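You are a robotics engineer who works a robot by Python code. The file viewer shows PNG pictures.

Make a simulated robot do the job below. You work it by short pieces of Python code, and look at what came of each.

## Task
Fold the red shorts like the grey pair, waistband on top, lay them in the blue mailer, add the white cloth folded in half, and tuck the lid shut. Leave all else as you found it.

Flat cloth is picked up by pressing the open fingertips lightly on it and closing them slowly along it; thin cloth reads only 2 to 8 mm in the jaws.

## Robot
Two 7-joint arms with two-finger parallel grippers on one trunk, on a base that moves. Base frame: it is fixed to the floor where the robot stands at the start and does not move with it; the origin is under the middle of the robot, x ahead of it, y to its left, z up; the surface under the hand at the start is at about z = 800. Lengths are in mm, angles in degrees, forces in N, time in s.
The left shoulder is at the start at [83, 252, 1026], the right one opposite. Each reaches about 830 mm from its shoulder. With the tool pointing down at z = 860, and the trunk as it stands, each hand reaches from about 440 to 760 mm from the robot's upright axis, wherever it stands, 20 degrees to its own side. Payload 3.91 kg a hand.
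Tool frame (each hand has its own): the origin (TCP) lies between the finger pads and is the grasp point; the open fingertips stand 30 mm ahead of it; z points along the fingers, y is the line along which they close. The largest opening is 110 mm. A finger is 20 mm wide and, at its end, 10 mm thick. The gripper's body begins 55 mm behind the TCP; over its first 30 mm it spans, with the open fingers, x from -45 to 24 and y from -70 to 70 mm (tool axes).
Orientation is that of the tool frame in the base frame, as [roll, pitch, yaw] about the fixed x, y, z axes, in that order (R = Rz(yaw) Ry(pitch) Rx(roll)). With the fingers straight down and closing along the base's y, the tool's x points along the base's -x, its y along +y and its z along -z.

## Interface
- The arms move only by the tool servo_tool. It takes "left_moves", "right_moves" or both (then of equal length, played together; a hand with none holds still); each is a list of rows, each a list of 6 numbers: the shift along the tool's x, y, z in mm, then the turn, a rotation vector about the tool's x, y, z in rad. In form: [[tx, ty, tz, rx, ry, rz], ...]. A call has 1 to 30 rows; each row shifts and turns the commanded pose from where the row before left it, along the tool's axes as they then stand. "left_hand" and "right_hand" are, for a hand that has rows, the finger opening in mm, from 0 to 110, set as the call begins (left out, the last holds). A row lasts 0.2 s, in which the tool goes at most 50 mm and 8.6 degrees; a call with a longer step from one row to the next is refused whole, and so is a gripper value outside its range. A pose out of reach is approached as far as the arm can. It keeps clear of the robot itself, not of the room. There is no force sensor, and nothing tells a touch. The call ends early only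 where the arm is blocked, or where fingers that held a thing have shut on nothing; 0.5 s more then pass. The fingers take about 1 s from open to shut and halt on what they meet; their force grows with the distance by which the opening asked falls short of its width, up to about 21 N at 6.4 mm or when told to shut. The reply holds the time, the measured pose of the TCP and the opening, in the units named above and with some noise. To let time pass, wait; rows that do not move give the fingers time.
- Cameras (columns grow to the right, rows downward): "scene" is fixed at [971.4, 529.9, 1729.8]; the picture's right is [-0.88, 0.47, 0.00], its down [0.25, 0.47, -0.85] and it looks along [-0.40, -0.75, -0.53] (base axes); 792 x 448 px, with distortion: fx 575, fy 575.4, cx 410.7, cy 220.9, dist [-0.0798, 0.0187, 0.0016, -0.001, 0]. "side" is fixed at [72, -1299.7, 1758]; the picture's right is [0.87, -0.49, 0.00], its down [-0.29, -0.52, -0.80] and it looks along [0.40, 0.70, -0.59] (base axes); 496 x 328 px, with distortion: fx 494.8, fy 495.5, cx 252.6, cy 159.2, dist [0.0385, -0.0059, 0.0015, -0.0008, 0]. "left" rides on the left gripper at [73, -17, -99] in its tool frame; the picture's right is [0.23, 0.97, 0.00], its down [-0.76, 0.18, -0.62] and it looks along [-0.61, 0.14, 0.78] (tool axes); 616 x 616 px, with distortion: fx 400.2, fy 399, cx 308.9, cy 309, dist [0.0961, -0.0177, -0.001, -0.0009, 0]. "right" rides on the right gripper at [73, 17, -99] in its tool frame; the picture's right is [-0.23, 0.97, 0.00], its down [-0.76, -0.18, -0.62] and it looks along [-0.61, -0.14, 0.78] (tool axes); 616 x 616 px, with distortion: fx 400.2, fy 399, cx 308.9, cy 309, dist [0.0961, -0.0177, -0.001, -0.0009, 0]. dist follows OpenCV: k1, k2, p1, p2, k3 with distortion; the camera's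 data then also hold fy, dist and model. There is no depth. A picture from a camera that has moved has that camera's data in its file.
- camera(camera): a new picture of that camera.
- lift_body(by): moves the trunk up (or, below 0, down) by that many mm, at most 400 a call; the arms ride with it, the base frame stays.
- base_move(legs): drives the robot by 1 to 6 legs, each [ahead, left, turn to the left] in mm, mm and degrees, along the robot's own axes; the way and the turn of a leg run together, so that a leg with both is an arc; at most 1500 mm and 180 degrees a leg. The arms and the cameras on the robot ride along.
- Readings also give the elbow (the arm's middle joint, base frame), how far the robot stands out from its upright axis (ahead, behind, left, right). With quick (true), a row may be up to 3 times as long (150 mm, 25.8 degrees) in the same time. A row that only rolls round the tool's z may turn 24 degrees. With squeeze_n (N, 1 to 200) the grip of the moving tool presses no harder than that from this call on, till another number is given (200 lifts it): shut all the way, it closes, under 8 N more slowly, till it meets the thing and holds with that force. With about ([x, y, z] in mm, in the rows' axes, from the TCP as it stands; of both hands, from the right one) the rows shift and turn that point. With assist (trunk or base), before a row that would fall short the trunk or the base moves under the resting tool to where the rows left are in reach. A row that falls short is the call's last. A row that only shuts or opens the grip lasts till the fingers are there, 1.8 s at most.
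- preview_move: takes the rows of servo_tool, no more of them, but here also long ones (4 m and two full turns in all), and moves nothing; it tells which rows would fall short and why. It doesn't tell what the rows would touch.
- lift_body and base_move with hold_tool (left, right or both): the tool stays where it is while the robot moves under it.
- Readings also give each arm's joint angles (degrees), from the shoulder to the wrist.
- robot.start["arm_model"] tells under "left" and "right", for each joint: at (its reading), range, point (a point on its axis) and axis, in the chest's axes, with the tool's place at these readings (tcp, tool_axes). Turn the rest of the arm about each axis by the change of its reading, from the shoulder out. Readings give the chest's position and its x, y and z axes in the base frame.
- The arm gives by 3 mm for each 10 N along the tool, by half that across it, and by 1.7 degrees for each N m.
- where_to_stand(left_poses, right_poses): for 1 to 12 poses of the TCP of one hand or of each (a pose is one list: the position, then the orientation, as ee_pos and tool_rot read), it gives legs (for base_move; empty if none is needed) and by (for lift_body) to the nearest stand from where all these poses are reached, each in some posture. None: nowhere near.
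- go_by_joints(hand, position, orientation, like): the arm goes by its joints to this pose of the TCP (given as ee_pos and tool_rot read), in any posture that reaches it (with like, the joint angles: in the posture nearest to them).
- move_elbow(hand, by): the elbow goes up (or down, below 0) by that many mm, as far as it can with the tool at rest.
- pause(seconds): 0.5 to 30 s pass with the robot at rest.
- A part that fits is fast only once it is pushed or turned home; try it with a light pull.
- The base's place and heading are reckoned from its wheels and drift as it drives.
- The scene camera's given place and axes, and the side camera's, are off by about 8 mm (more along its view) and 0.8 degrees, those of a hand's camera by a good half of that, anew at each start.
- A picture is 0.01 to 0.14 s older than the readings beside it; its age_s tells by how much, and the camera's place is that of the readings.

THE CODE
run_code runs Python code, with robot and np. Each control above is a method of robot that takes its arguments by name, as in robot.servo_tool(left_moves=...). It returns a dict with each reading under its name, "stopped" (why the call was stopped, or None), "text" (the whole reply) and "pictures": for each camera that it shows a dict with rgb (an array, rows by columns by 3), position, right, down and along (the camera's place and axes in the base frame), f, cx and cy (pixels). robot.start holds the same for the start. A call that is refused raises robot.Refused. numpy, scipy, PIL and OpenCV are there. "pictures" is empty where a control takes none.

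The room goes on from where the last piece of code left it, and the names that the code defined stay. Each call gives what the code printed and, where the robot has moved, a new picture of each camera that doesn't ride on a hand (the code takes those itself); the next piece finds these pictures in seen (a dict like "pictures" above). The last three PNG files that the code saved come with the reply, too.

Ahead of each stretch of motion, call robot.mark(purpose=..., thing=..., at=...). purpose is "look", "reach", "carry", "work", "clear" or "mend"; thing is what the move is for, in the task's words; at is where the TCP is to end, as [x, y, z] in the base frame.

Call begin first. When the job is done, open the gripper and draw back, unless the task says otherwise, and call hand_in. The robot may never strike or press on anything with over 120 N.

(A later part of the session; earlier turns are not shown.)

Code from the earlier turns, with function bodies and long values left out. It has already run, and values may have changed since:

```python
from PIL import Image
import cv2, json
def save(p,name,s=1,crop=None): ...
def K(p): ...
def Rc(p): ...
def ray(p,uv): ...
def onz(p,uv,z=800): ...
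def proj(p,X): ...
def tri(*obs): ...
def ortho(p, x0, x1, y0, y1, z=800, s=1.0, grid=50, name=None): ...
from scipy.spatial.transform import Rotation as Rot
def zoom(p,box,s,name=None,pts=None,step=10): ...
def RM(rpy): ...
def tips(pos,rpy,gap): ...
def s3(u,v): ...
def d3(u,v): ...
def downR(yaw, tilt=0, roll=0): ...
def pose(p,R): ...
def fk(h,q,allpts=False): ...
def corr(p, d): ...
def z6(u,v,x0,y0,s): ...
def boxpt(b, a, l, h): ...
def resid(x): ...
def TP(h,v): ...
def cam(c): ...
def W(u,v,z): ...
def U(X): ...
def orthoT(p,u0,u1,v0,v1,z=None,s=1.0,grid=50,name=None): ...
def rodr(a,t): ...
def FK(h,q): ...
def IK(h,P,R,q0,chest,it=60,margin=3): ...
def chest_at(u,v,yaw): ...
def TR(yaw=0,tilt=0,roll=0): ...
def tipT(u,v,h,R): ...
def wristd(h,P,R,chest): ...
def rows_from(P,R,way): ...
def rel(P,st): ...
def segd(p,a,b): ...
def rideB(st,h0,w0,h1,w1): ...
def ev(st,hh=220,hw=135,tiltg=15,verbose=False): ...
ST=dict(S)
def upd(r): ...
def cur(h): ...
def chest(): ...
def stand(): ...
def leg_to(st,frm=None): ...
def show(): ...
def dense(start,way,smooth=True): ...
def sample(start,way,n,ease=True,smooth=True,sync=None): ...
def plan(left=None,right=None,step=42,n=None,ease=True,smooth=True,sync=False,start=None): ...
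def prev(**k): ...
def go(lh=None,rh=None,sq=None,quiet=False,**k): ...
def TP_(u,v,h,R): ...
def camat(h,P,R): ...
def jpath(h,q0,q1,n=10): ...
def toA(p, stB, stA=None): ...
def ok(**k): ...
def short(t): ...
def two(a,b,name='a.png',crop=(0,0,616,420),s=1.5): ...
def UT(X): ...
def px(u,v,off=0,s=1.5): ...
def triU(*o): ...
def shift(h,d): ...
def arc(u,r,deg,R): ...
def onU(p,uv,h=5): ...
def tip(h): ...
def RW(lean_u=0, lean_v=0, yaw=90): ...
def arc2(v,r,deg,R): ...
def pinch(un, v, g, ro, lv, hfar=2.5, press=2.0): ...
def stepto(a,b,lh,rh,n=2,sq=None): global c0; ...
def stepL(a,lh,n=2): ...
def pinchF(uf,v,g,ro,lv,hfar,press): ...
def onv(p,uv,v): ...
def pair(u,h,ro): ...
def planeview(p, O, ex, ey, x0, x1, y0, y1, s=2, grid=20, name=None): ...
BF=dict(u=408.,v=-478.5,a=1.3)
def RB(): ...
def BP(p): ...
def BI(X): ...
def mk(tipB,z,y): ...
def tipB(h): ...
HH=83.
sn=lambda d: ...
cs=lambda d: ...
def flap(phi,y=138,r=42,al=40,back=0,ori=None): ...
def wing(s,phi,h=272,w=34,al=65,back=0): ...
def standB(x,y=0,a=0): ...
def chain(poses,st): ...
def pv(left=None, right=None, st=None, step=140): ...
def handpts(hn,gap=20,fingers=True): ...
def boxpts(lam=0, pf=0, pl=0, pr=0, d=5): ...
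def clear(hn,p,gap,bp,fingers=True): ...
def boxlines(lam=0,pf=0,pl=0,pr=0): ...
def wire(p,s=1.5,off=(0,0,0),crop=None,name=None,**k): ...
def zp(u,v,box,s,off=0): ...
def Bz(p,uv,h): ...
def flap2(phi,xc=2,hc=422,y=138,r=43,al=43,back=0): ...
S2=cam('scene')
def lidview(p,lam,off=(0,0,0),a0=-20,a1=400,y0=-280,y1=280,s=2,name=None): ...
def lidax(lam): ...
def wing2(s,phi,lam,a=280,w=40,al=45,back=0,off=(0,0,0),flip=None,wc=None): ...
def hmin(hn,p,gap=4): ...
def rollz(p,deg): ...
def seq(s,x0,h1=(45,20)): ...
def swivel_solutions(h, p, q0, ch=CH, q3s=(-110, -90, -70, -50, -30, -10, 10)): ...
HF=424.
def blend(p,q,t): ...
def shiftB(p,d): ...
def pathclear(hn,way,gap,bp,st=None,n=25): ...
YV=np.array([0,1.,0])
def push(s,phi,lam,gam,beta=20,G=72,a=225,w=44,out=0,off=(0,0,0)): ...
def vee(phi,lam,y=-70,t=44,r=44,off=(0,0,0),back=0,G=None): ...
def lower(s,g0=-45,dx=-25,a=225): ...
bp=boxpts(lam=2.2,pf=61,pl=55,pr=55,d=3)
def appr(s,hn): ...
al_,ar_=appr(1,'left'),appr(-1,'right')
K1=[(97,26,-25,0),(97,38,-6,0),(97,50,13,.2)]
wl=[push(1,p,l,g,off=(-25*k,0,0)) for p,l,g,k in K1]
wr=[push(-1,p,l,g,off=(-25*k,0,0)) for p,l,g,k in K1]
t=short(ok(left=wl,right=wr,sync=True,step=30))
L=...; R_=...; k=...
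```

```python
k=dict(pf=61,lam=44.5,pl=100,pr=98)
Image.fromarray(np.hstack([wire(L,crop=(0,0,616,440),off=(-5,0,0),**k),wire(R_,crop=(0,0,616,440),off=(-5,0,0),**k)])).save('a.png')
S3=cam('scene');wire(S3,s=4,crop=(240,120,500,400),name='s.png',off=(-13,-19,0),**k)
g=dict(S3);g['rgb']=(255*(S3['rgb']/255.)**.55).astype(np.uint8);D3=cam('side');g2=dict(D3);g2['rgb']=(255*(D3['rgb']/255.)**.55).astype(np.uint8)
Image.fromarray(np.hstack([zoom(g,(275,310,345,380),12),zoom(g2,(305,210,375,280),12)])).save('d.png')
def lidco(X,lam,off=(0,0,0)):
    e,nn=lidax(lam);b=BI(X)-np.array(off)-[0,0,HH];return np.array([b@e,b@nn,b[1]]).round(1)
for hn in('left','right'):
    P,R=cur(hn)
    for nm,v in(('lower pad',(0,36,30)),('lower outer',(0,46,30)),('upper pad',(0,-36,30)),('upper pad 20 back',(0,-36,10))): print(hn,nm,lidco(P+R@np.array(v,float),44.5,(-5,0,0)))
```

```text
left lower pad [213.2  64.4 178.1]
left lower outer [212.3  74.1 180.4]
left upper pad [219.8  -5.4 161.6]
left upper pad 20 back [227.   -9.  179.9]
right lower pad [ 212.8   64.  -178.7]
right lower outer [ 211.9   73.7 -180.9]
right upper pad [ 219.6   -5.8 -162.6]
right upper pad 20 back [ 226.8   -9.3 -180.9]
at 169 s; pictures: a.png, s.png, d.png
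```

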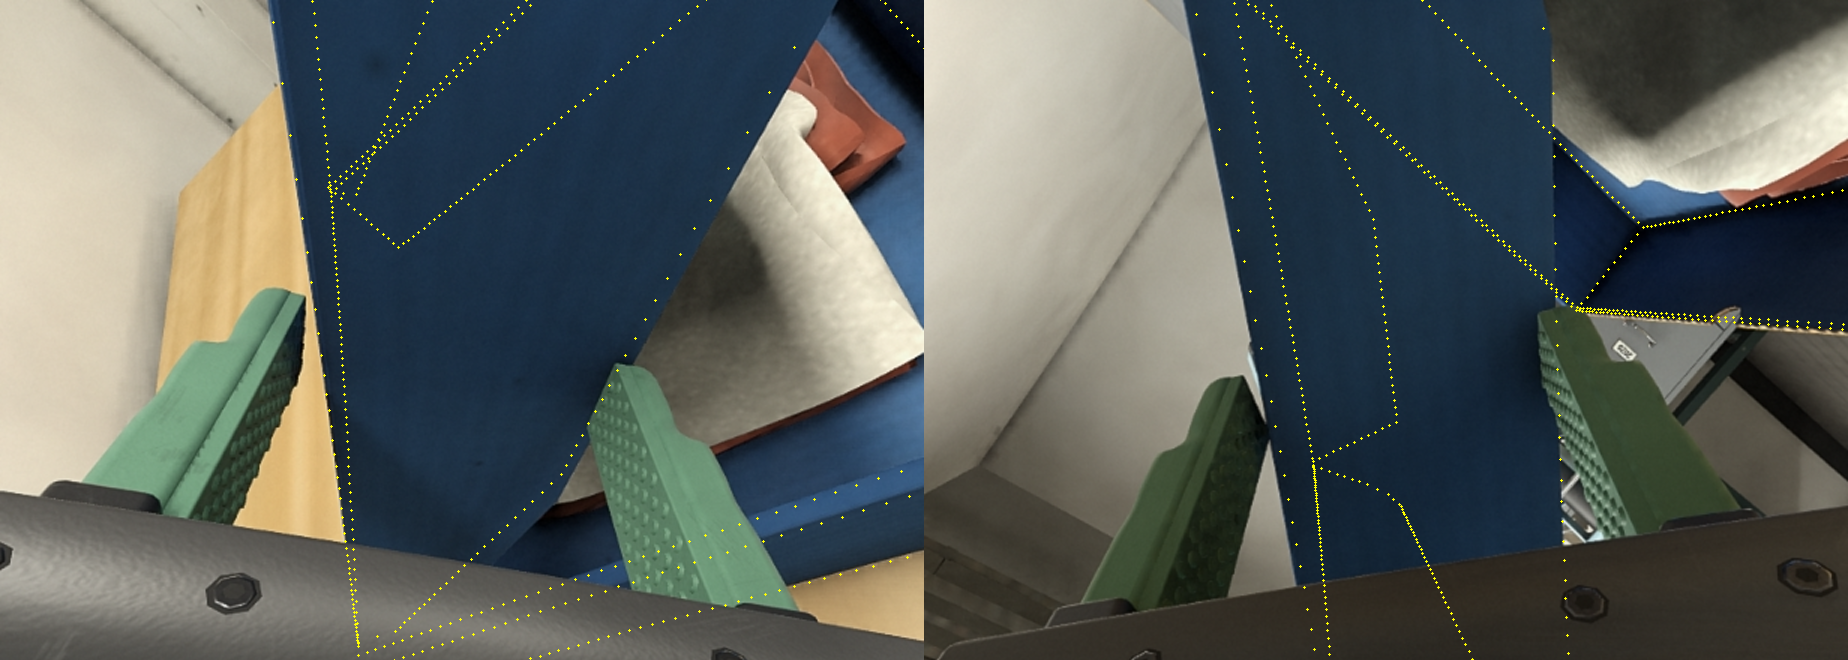

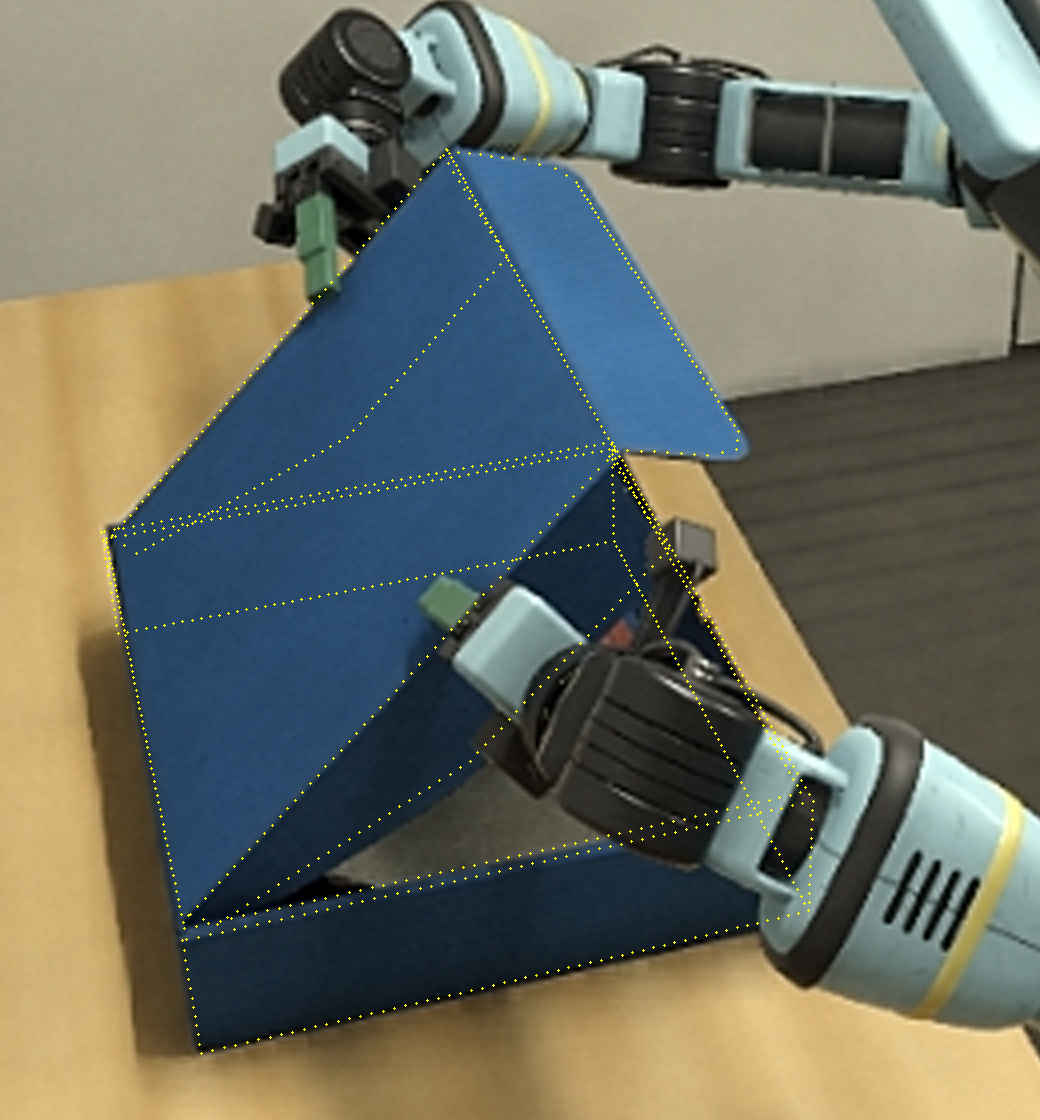

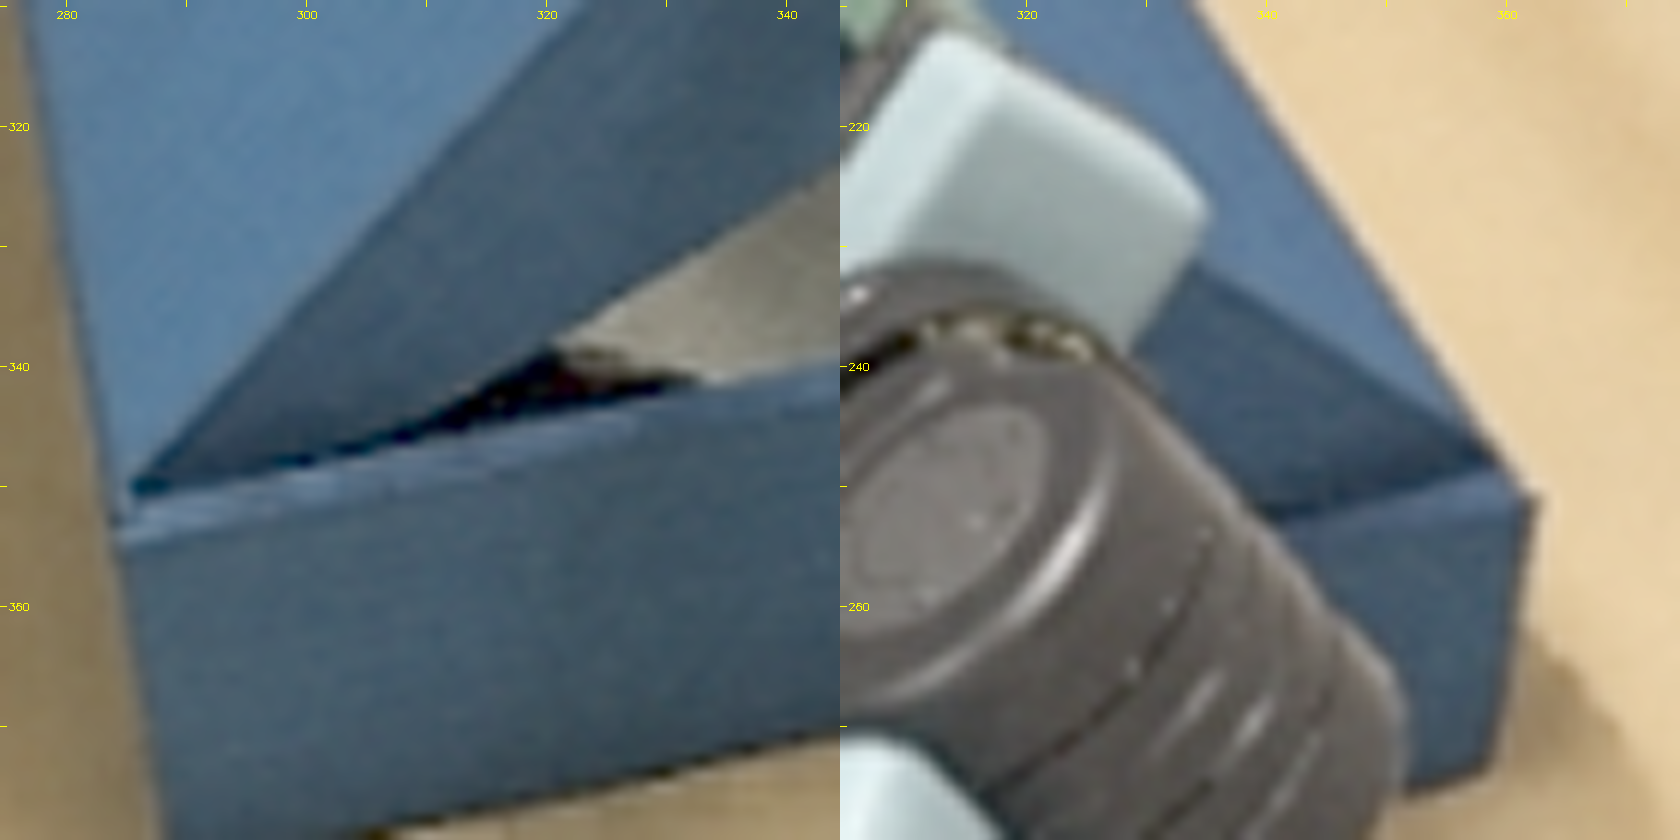

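```python
K2=[(96,52,22,-9),(96,61,33,-17),(96,70,42,-26)]
def p2(s,p,l,g,dx): return push(s,p,l,g,w=72*cs(g)-5,a=222,off=(dx,0,0))
wl=[p2(1,*k) for k in K2];wr=[p2(-1,*k) for k in K2]
p=wl[-1];print(clear('left',(p[0]+RB()@[26,0,0],p[1]),72,boxpts(lam=70,pf=61,pl=96,pr=96,d=3)))
t=short(ok(left=wl,right=wr,sync=True,step=24));print(t)
if t=='OK':
    go(left=wl,right=wr,sync=True,step=24)
    L=cam('left');R_=cam('right');k=dict(pf=61,lam=70,pl=96,pr=96)
    Image.fromarray(np.hstack([wire(L,crop=(0,0,616,440),off=(-26,0,0),**k),wire(R_,crop=(0,0,616,440),off=(-26,0,0),**k)])).save('a.png')
    wire(cam('scene'),s=4,crop=(240,120,500,400),name='s.png',off=(-34,-19,0),**k);save(cam('side'),'d.png',4,(150,100,420,328))
```

```text
{'lid': 4, 'flap': 44, 'lw': 2, 'rw': 300, 'walls': 21}
OK
left tip(u,v,h) [ 200.7 -326.9  136. ] z [ 0.12 -0.7  -0.71] y [-0.26  0.67 -0.7 ] gap 73.3 q [110.5, 49.6, -59.0, 97.7, -70.5, 74.3, -117.4] elbow [-55.   2. 980.]
right tip(u,v,h) [ 207.2 -635.2  139. ] z [ 0.09  0.7  -0.71] y [-0.24 -0.68 -0.7 ] gap 72.4 q [111.7, 49.3, -60.0, 97.3, 110.0, -74.3, -117.3] elbow [ -35. -974.  984.]
stand [-363.3 -491.9    1.5] chest z 1033.2 stopped None t 171.3
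at 171 s; pictures: scene, side, a.png, s.png, d.png
```

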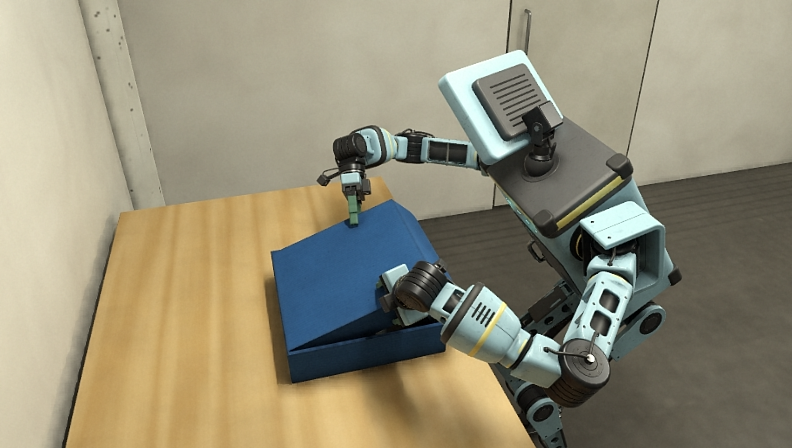

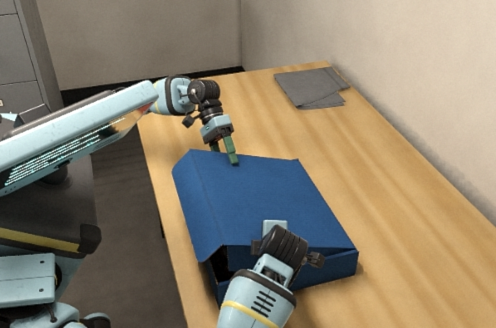

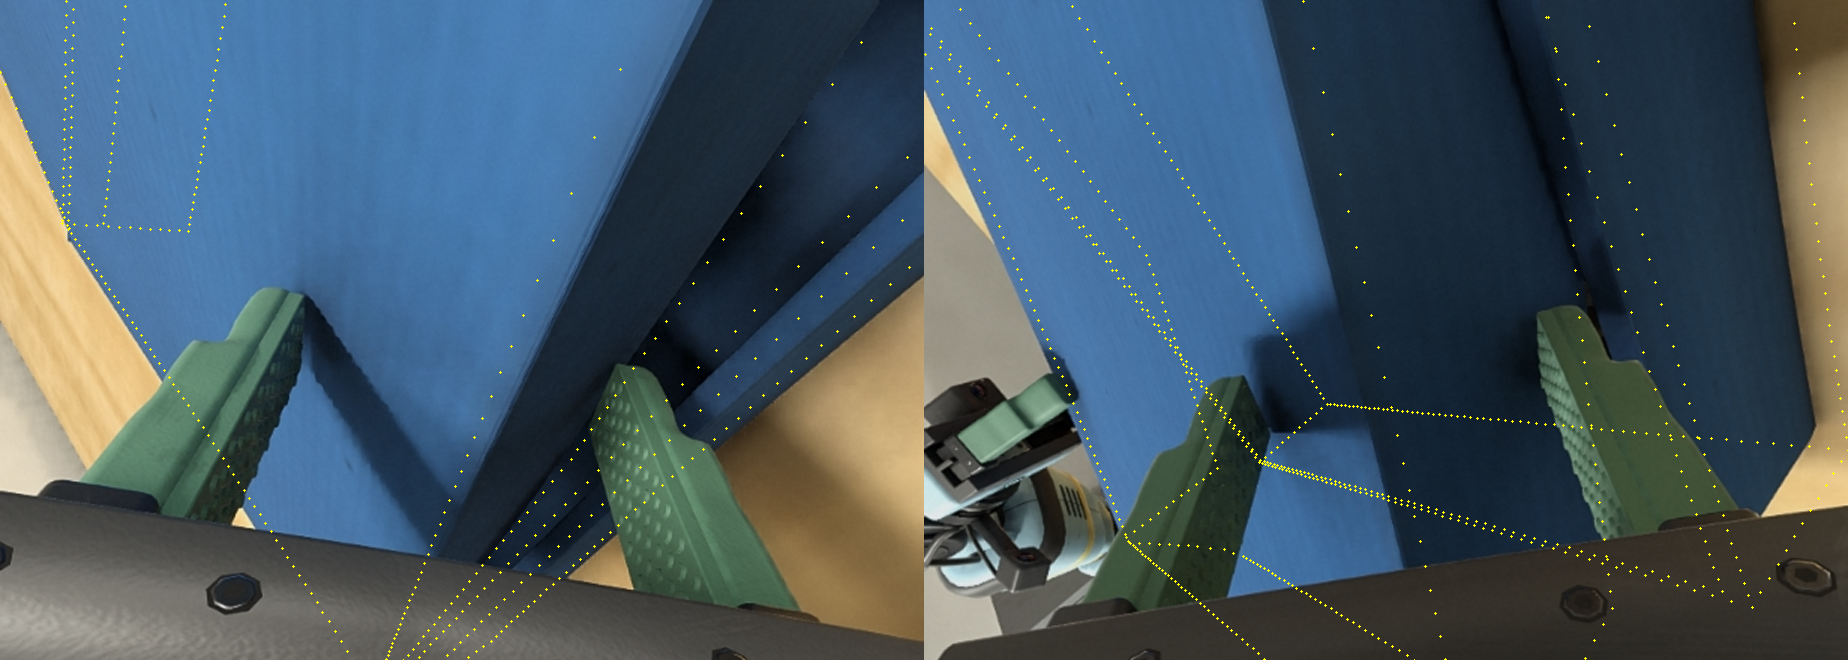

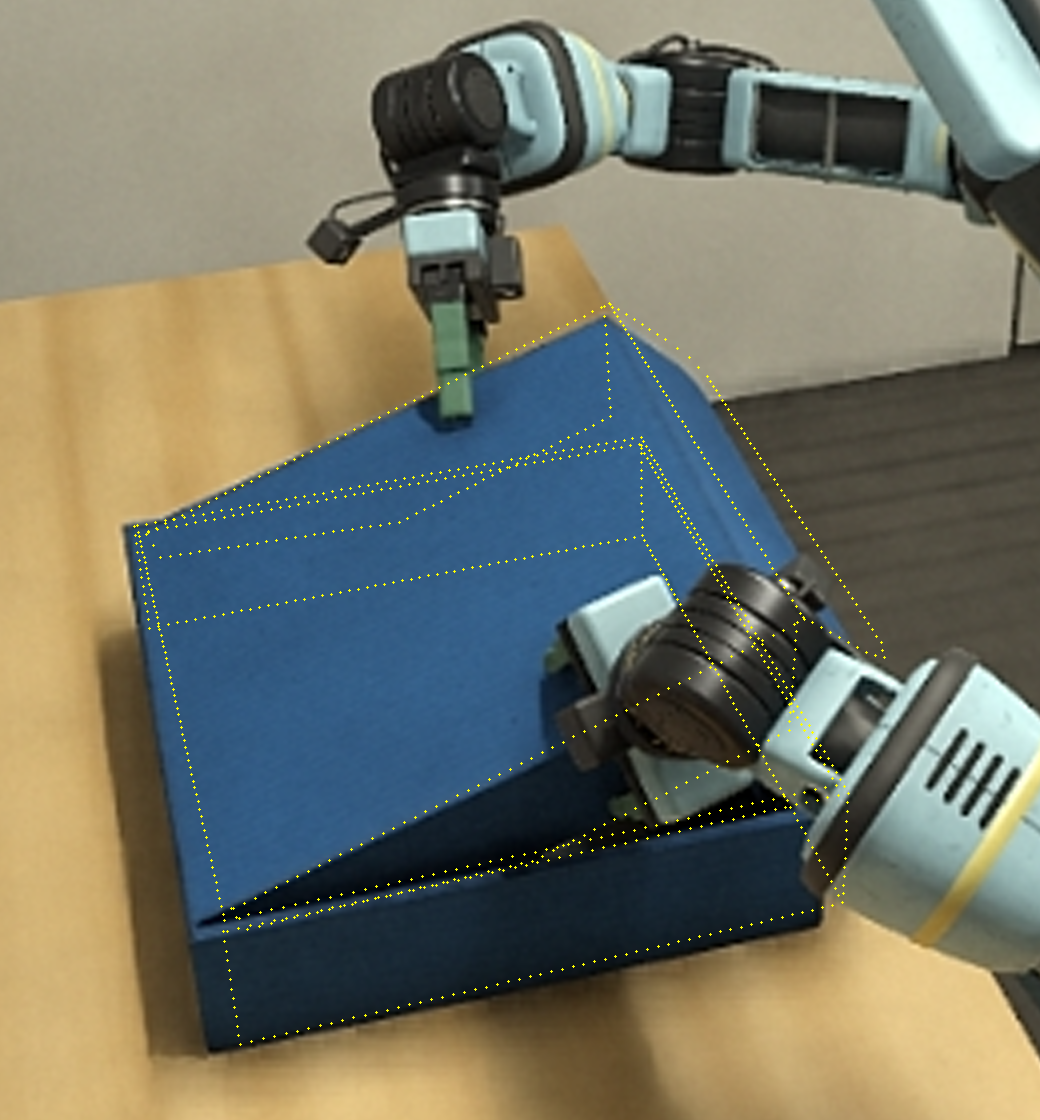

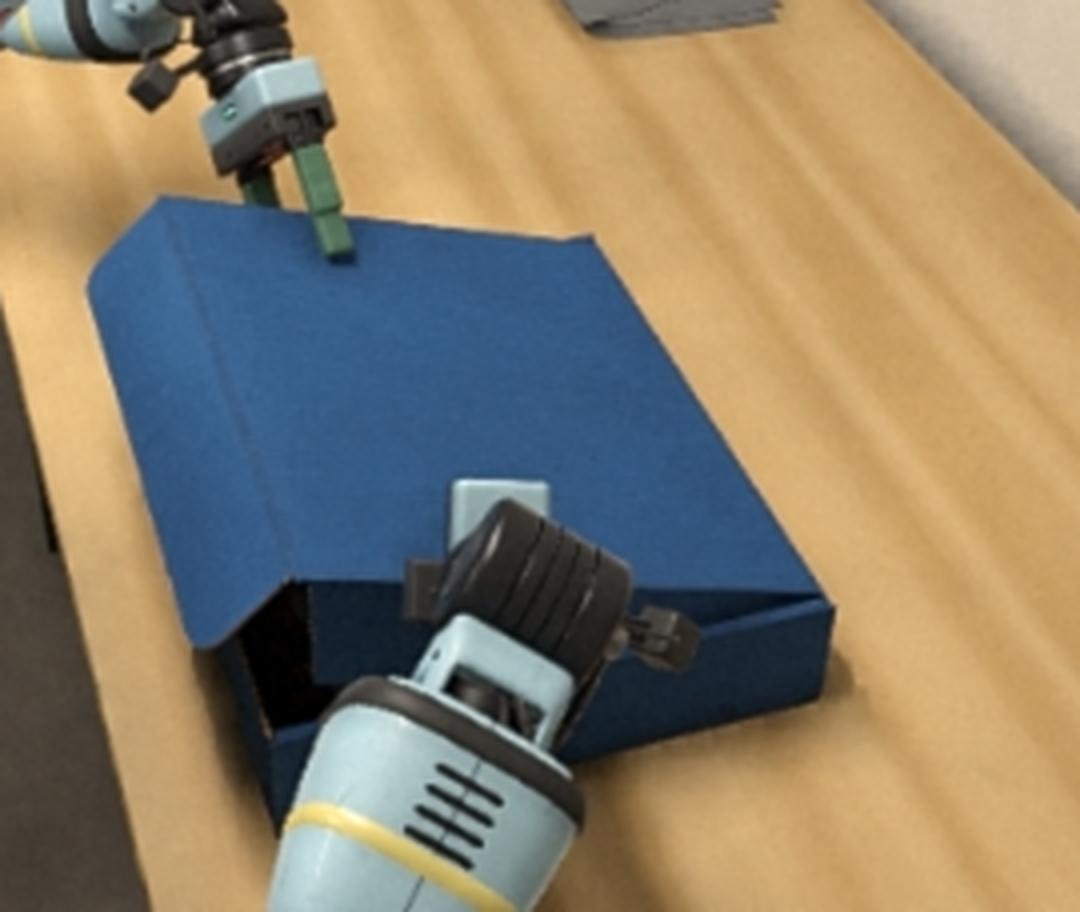

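```python
from scipy.optimize import least_squares
def ray(p,uv):
    n=cv2.undistortPoints(np.array([[uv]],float),K(p),np.array(p['dist'],float))[0,0];d=Rc(p).T@np.r_[n,1];return np.array(p['position'],float),d/np.linalg.norm(d)
def named(nm,lam,pf=61):
    e,nn=lidax(lam);O=np.array([0,0,HH]);X=np.array([1.,0,0]);Z=np.array([0,0,1.]);ef=cs(pf)*e+sn(pf)*nn;C=O+(HF-HH)*e
    D={'lidL':(O+181*YV-1.5*nn,e),'lidR':(O-181*YV-1.5*nn,e),'hinge':(O+[1,0,1],YV),'rimLi':(O+185.6*YV,X),'rimLo':(O+194*YV,X),'rimRi':(O-185.6*YV,X),'rimRo':(O-194*YV,X),
       'botL':(194*YV,X),'botR':(-194*YV,X),'vFR':(np.array([-345,-194,0.]),Z),'vFL':(np.array([-345,194,0.]),Z),'vRR':(np.array([2,-194,0.]),Z),'vRL':(np.array([2,194,0.]),Z),'botF':(np.array([-345,0,0.]),YV),'rimF':(np.array([-345,0,83.]),YV),
       'crease':(C-1.5*nn+1*e,YV),'ftip':(C+78*ef,YV),'flapR':(C-179*YV,ef),'flapL':(C+179*YV,ef)}
    return D[nm]
def fitbox(obs,x0,fix={}):
    names=['dx','dy','yaw','lam','pf','dz']
    def res(x):
        M=Rot.from_euler('z',x[2],degrees=True).as_matrix();r=[]
        for p,nm,uvs in obs:
            P,d=named(nm,x[3],x[4]);P=BP(M@P+[x[0],x[1],x[5]]);d=RB()@M@d
            for uv in uvs:
                o,v=ray(p,uv);n=np.cross(d,v);r.append((P-o)@n/np.linalg.norm(n))
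        return np.r_[r,[(x[names.index(k)]-v)*10 for k,v in fix.items()]]
    s=least_squares(res,x0,loss='soft_l1',f_scale=1.5);return dict(zip(names,s.x.round(1))),s.fun.round(1)
l=lambda *a:[px(u,v) for u,v in a];rr=lambda *a:[px(u,v,924) for u,v in a]
oL=[(L,'lidR',l((0,70),(70,232))),(L,'vRR',l((70,238))),(L,'hinge',l((90,272),(250,518))),(L,'lidL',l((712,0),(438,552))),(L,'rimLi',l((924,170),(680,398))),(L,'rimLo',l((924,235),(700,428))),(L,'botL',l((924,275),(715,452)))]
oR=[(R_,'botR',rr((1757,30),(1816,427))),(R_,'vFR',rr((1816,427),(1760,515))),(R_,'lidR',rr((1262,0),(1403,567))),(R_,'rimRi',rr((1492,0),(1590,300))),(R_,'lidL',rr((924,90),(1112,530)))]
for o in(oL,oR,oL+oR): print(*fitbox(o,[-15,5,0,71,61,0],dict(pf=61,dz=0)))
S4=cam('scene');D4=cam('side')
sp=lambda *a:[(240+u/4-.5,120+v/4-.5) for u,v in a];dp=lambda *a:[(150+u/4-.5,100+v/4-.5) for u,v in a]
oS=[(S4,'botL',sp((208,1052),(820,925))),(S4,'vRL',sp((208,1052),(194,942))),(S4,'vFL',sp((820,925))),(S4,'vRR',sp((123,525))),(S4,'rimRo',sp((123,525))),(S4,'lidR',sp((165,520),(605,318))),(S4,'crease',sp((605,318),(740,560)))]
print(*fitbox(oS,[-15,-15,0,71,61,0],dict(pf=61,dz=0)))
oS0=[(S2,'botL',[(200+u/4-.5,80+v/4-.5) for u,v in((353,1212),(963,1074))]),(S2,'vRL',[(200+u/4-.5,80+v/4-.5) for u,v in((353,1212),(338,1104))]),(S2,'vFL',[(200+963/4-.5,80+1074/4-.5)]),(S2,'vFR',[(200+770/4-.5,80+603/4-.5)]),(S2,'rimRo',[(200+770/4-.5,80+603/4-.5)])]
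print(*fitbox(oS0,[-15,-15,0,71,61,0],dict(pf=61,dz=0,lam=2)))
```

```text
{'dx': np.float64(-18.3), 'dy': np.float64(3.2), 'yaw': np.float64(-0.1), 'lam': np.float64(71.4), 'pf': np.float64(61.0), 'dz': np.float64(-0.0)} [ 1.2  2.8 -1.1 -0.9  0.4 -0.1 -1.2 -0.2  1.6 -1.   0.5 -0.5 -0.2  0.  -0.2]
{'dx': np.float64(-16.3), 'dy': np.float64(5.3), 'yaw': np.float64(-0.9), 'lam': np.float64(70.2), 'pf': np.float64(61.0), 'dz': np.float64(0.0)} [-0.1  1.6  0.2 -0.4 -0.4 -2.6 -2.6 -1.4  1.2  1.   0.   0.1]
{'dx': np.float64(-15.5), 'dy': np.float64(3.2), 'yaw': np.float64(-0.7), 'lam': np.float64(70.2), 'pf': np.float64(61.0), 'dz': np.float64(0.0)} [ 3.6  3.4 -0.4 -1.5 -1.3  1.  -0.1  2.9  4.   2.   3.   2.4  1.8 -2.5 -1.2  2.3  1.6  0.6 -1.3 -4.6 -3.5  1.5  1.5  0.   0.1]
{'dx': np.float64(-21.9), 'dy': np.float64(-18.5), 'yaw': np.float64(-1.5), 'lam': np.float64(71.2), 'pf': np.float64(61.0), 'dz': np.float64(-0.0)} [ 0.1 -2.2 -0.2  1.8 -0.2  0.2  2.4 -0.  -0.1  1.2  0.   0.  -0. ]
{'dx': np.float64(-10.6), 'dy': np.float64(-20.5), 'yaw': np.float64(-0.3), 'lam': np.float64(2.0), 'pf': np.float64(61.0), 'dz': np.float64(-0.0)} [ 0.4 -0.6 -0.6  1.  -0.  -0.3 -0.   0.  -0.   0. ]
at 171 s; pictures: none, as the robot has not moved
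```

```python
p=U(BP([-15.5,3.8,0]));BF['u'],BF['v']=float(p[0]),float(p[1]);BF['a']-=0.9;print(BF)
for hn in('left','right'):
    P,R=cur(hn)
    for nm,v in(('lower pad',(0,36,30)),('upper pad',(0,-36,30))): print(hn,nm,lidco(P+R@np.array(v,float),70.7))
bp=boxpts(lam=70.7,pf=61,pl=90,pr=90,d=3)
c=cur('right');v0,g0=vee(61,70.7,y=-60,t=46,r=46,back=8);v1,_=vee(61,70.7,y=-60,t=46,r=46,back=40)
w1=shiftB(blend(c,v1,.08),[0,-30,30]);w2=shiftB(blend(c,v1,.5),[0,-28,42])
wr=[w1,w2,v1,v0];print(g0,pathclear('right',wr,80,bp,n=40))
for p in sample(c,wr,12,True,True,None): print(BI(p[0]+30*p[1][:,2]),clear('right',p,80,bp))
lw=[shiftB(cur('left'),[0,7,0])]
print(short(ok(left=lw,right=wr)))
```

```text
{'u': 423.3644239097796, 'v': -472.3498391955501, 'a': 0.4}
left lower pad [227.1  50.  171.1]
left upper pad [226.3  -3.5 123. ]
right lower pad [ 223.5   45.4 -185.7]
right upper pad [ 223.7   -7.6 -136.9]
80.79249784950248 {'lid': 1, 'flap': 1, 'lw': 209, 'rw': 3, 'walls': 35}
[-221.5 -175.3  159.9] {'lid': 27, 'flap': 70, 'lw': 320, 'rw': 20, 'walls': 45}
[-229.6 -183.8  181.6] {'lid': 29, 'flap': 76, 'lw': 330, 'rw': 27, 'walls': 70}
[-240.6 -178.1  198.1] {'lid': 18, 'flap': 58, 'lw': 327, 'rw': 19, 'walls': 86}
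[-252.  -165.   210.2] {'lid': 6, 'flap': 34, 'lw': 316, 'rw': 7, 'walls': 98}
[-263.3 -149.2  217.1] {'lid': 4, 'flap': 16, 'lw': 303, 'rw': 5, 'walls': 108}
[-274.4 -134.8  217.9] {'lid': 3, 'flap': 3, 'lw': 291, 'rw': 14, 'walls': 113}
[-287.6 -115.8  217. ] {'lid': 4, 'flap': 3, 'lw': 275, 'rw': 37, 'walls': 115}
[-301.9  -93.6  216.1] {'lid': 16, 'flap': 14, 'lw': 256, 'rw': 68, 'walls': 116}
[-314.6  -73.6  215.1] {'lid': 32, 'flap': 25, 'lw': 240, 'rw': 96, 'walls': 119}
[-323.2  -61.4  214. ] {'lid': 38, 'flap': 33, 'lw': 227, 'rw': 116, 'walls': 123}
[-324.4  -59.9  208.1] {'lid': 31, 'flap': 31, 'lw': 219, 'rw': 114, 'walls': 119}
[-319.1  -60.   181.9] {'lid': 8, 'flap': 8, 'lw': 209, 'rw': 106, 'walls': 92}
OK
at 171 s; pictures: scene, side
```

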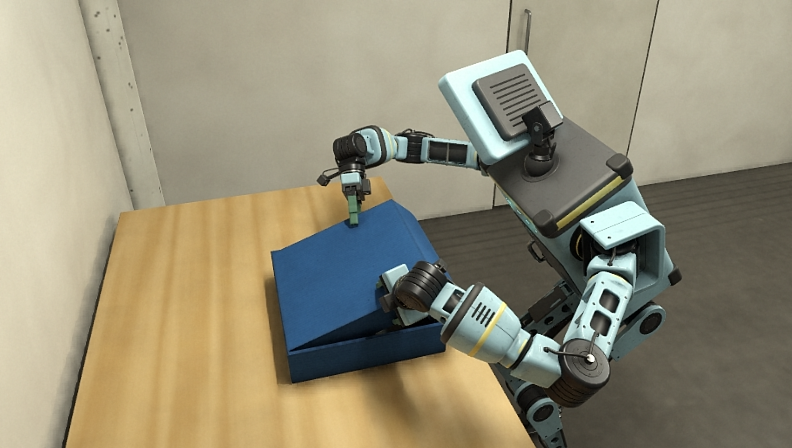

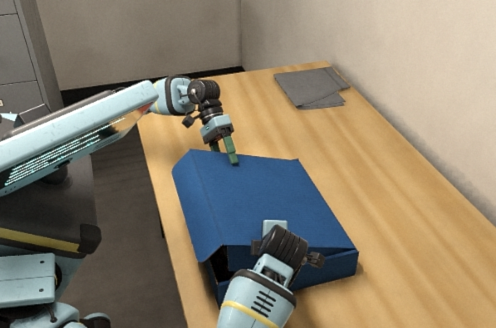

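```python
v0,g0=vee(61,70.7,y=-60,t=46,r=46,back=7);v1,_=vee(61,70.7,y=-60,t=46,r=46,back=42)
w1=shiftB(blend(c,v1,.1),[0,-36,38]);w2=shiftB(blend(c,v1,.6),[0,-28,62])
wr=[w1,w2,v1,v0]
cl=[clear('right',p,80,bp) for p in sample(c,wr,40,False,True,None)];print([min(x.values()) for x in cl])
t=short(ok(left=lw,right=wr));print(t)
if t=='OK' and min(min(x.values()) for x in cl[5:36])>=12:
    robot.mark(purpose='reach',thing='front flap of the mailer lid',at=[float(x) for x in v0[0]])
    go(left=lw,right=wr,rh=81)
    L=cam('left');R_=cam('right');k=dict(pf=61,lam=70.7,pl=90,pr=90)
    Image.fromarray(np.hstack([wire(L,crop=(0,0,616,440),**k),wire(R_,crop=(0,0,616,440),**k)])).save('a.png')
    wire(cam('scene'),s=4,crop=(240,120,500,400),name='s.png',off=(-8,-21,0),**k);save(cam('side'),'d.png',4,(150,100,420,328))
```

```text
[14, 21, 27, 30, 30, 29, 28, 27, 25, 24, 24, 23, 21, 21, 22, 24, 26, 27, 28, 29, 30, 30, 30, 31, 32, 33, 34, 35, 36, 37, 39, 40, 41, 41, 41, 40, 38, 32, 21, 7]
OK
left tip(u,v,h) [ 200.8 -320.5  137.4] z [ 0.12 -0.7  -0.7 ] y [-0.27  0.66 -0.7 ] gap 72.6 q [110.2, 50.3, -58.5, 97.3, -69.8, 74.6, -118.1] elbow [-59.   4. 980.]
right tip(u,v,h) [ 105.3 -533.9  179.2] z [ 0.19  0.   -0.98] y [-0.98 -0.01 -0.19] gap 81.4 q [143.0, 22.0, -81.1, 106.8, 100.0, -99.2, -3.1] elbow [  30. -835. 1128.]
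stand [-363.3 -491.9    1.5] chest z 1033.7 stopped None t 174.4
at 175 s; pictures: scene, side, a.png, s.png, d.png
```

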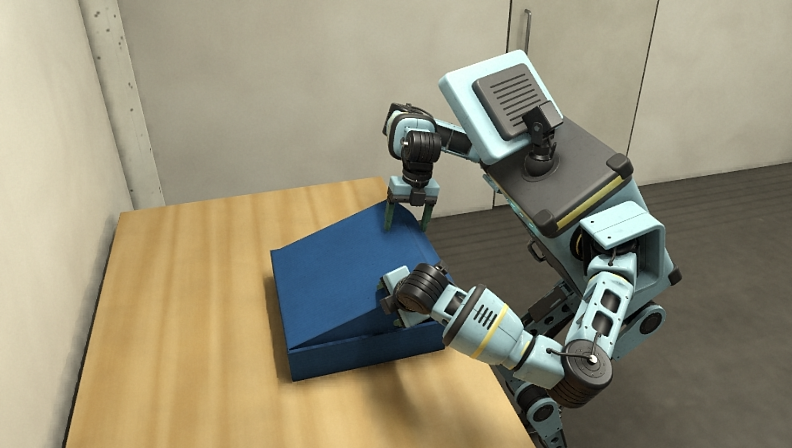

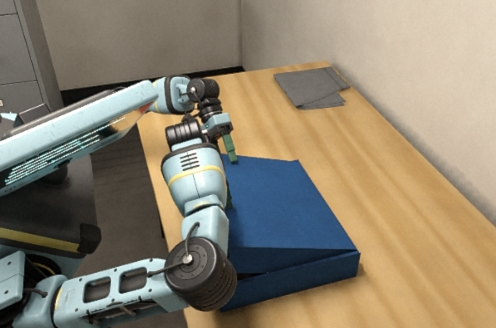

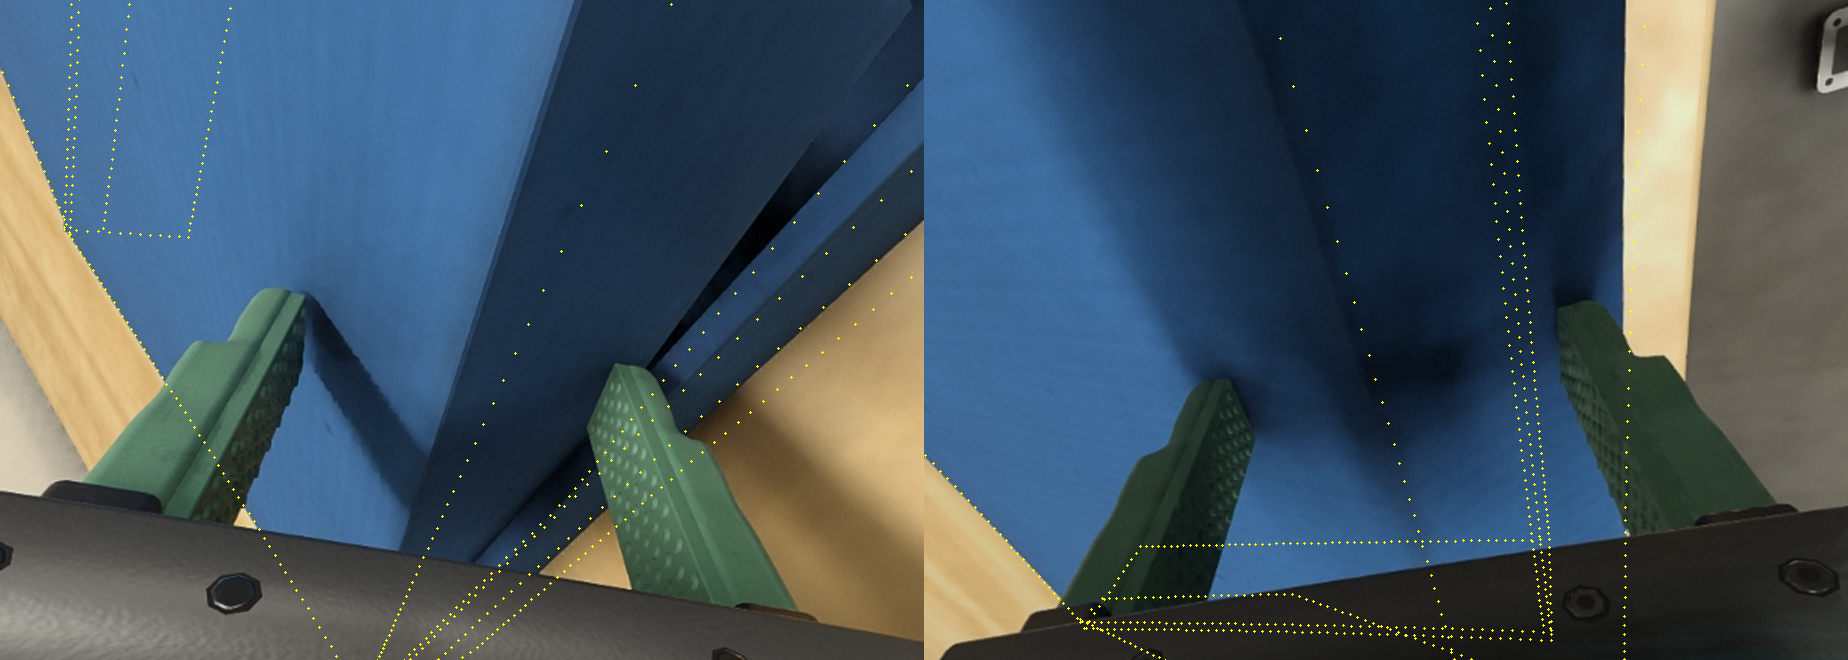

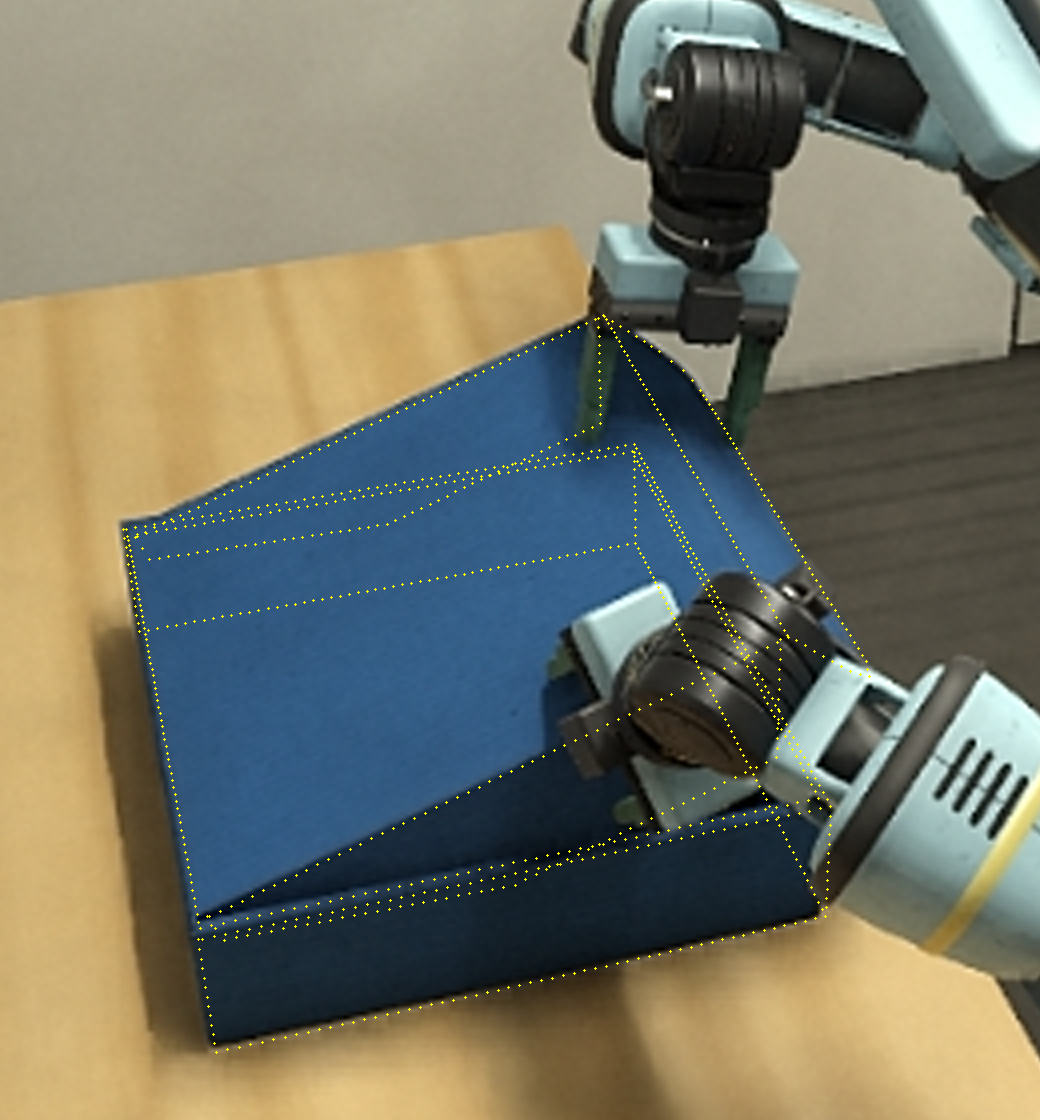

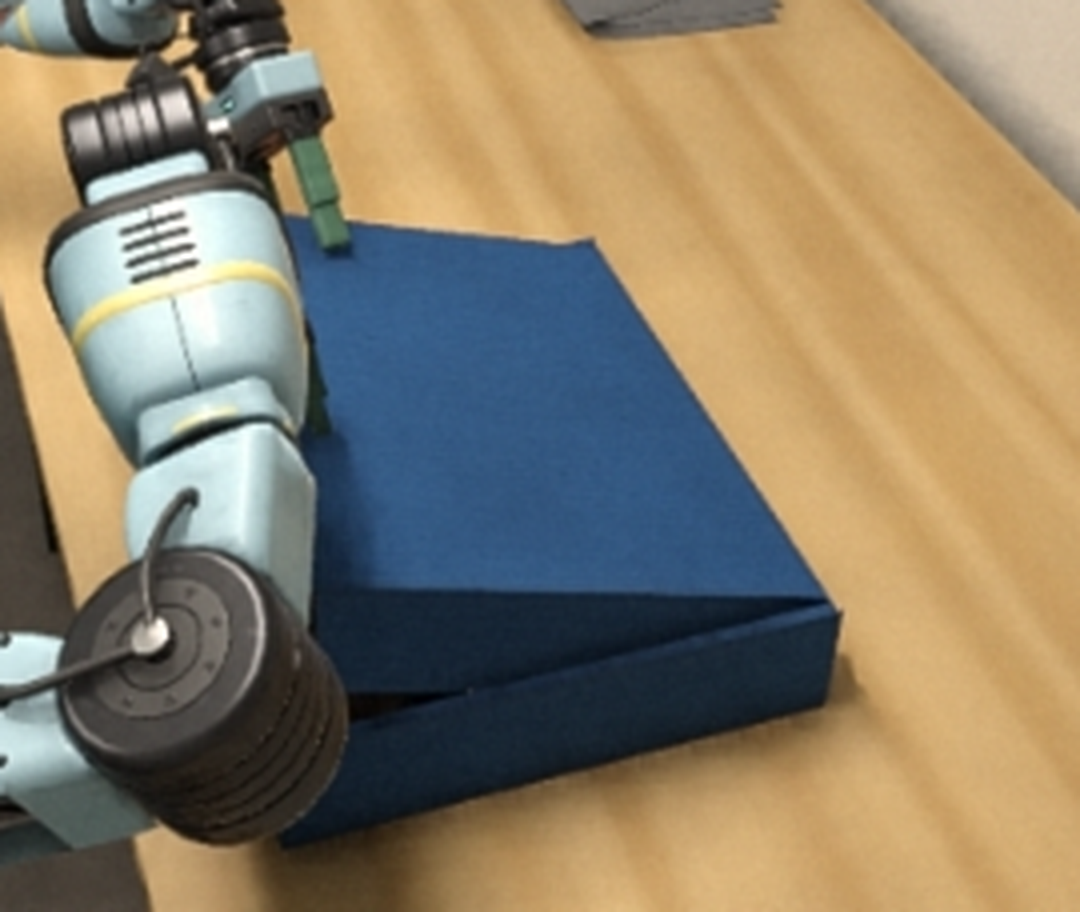

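```python
oL=[(L,'lidR',l((0,70),(68,232))),(L,'vRR',l((68,236))),(L,'hinge',l((90,272),(245,515))),(L,'lidL',l((583,0),(408,548))),(L,'rimLi',l((924,72),(660,365))),(L,'rimLo',l((924,140),(690,395))),(L,'botL',l((924,222),(705,432),(540,572)))]
oR=[(R_,'crease',rr((1238,0),(1290,150),(1420,560))),(R_,'ftip',rr((1625,0),(1624,300))),(R_,'hinge',rr((924,458),(1060,604)))]
for o in(oL,oL+oR[:2]): print(*fitbox(o,[0,0,0,71,61,0],dict(dz=0) if len(o)>7 else dict(dz=0,pf=61)))
print(*fitbox(oR[:2],[0,0,0,71,61,0],dict(dz=0,dy=-6,lam=70.7)))
S5=cam('scene')
oS=[(S5,'botL',sp((212,1043),(820,914))),(S5,'vRL',sp((212,1043),(193,935))),(S5,'vFL',sp((820,914))),(S5,'vRR',sp((120,521))),(S5,'rimRo',sp((120,521))),(S5,'lidR',sp((162,517),(585,322)))]
print(*fitbox(oS,[-15,-15,0,71,61,0],dict(pf=61,dz=0)))
g=dict(R_);g['rgb']=(255*(R_['rgb']/255.)**.6).astype(np.uint8);save(g,'a.png',2,(0,0,616,440))
```

```text
{'dx': np.float64(0.8), 'dy': np.float64(-3.1), 'yaw': np.float64(1.5), 'lam': np.float64(71.4), 'pf': np.float64(61.0), 'dz': np.float64(-0.0)} [ 2.   2.7 -1.1 -1.5  1.3 -0.9  0.1  1.1  0.6  0.4 -2.6 -0.3 -2.4  3.1 -0.2  0. ]
{'dx': np.float64(2.3), 'dy': np.float64(-3.2), 'yaw': np.float64(1.4), 'lam': np.float64(71.0), 'pf': np.float64(60.4), 'dz': np.float64(-0.0)} [ 3.   3.2 -0.3 -2.1  0.6  0.2  1.   1.5  0.9  0.8 -2.4  0.1 -2.2  3.1  0.6  0.1  0.7  0.2 -0.2 -0.3]
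{'dx': np.float64(1.5), 'dy': np.float64(-6.0), 'yaw': np.float64(1.3), 'lam': np.float64(70.7), 'pf': np.float64(61.2), 'dz': np.float64(0.0)} [ 0.2 -0.4  0.2  0.3 -0.3  0.   0.  -0. ]
{'dx': np.float64(-6.9), 'dy': np.float64(-27.6), 'yaw': np.float64(-0.3), 'lam': np.float64(71.3), 'pf': np.float64(61.0), 'dz': np.float64(0.0)} [ 0.5 -1.5  0.7 -0.1  0.3 -1.   2.4  0.3 -0.   0.   0. ]
at 175 s; pictures: a.png
```

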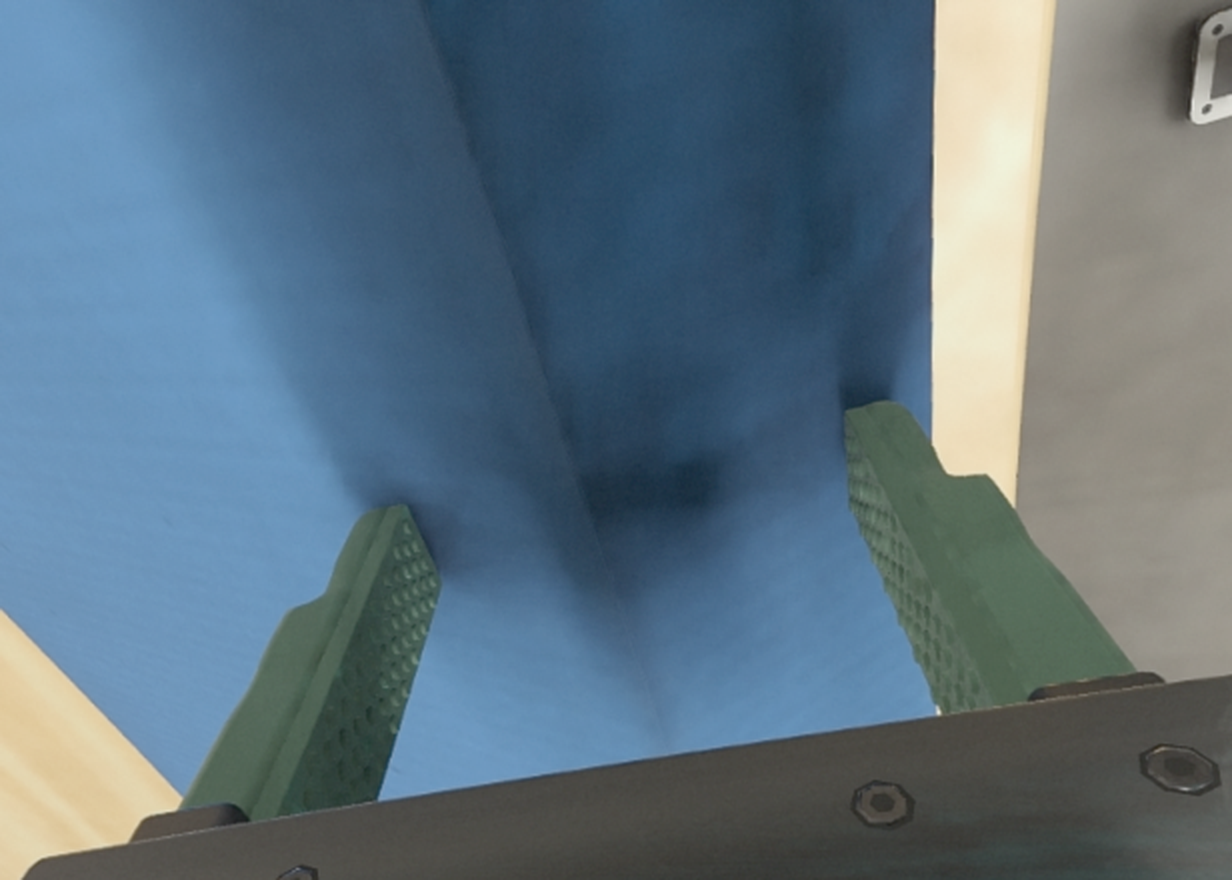

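```python
p=U(BP([1.5,-4,0]));BF['u'],BF['v']=float(p[0]),float(p[1]);BF['a']+=1.3;print(BF,tipB('right'),tipB('left'))
VP=dict(y=-49,t=46,r=46)
robot.mark(purpose='work',thing='front flap of the mailer lid',at=[float(x) for x in vee(106,79.5,**VP)[0][0]])
def look2(k):
    global L,R_,S5
    L=cam('left');R_=cam('right');S5=cam('scene')
    Image.fromarray(np.hstack([wire(L,crop=(0,0,616,440),**k),wire(R_,crop=(0,0,616,440),**k)])).save('a.png')
    wire(S5,s=4,crop=(240,120,500,400),name='s.png',off=(-8,-22,0),**k)
for ph,lam in((76,71.3),(90,71.6)):
    v,g=vee(ph,lam,**VP);r=go(right=[v],rh=float(g),n=2,ease=False,quiet=True);print(ph,round(g,1),ST['right_finger_gap'],tipB('right'),r['stopped'])
look2(dict(pf=90,lam=71.6,pl=90,pr=90))
```

```text
{'u': 424.8923123970295, 'v': -476.33926982792474, 'a': 1.7000000000000002} [-321.2  -48.   179.2] [-219.4  162.4  137.4]
76 74.3 74.8 [-314.2  -48.6  167.3] None
90 67.2 67.1 [-310.   -49.   163.4] None
at 176 s; pictures: scene, side, a.png, s.png
```

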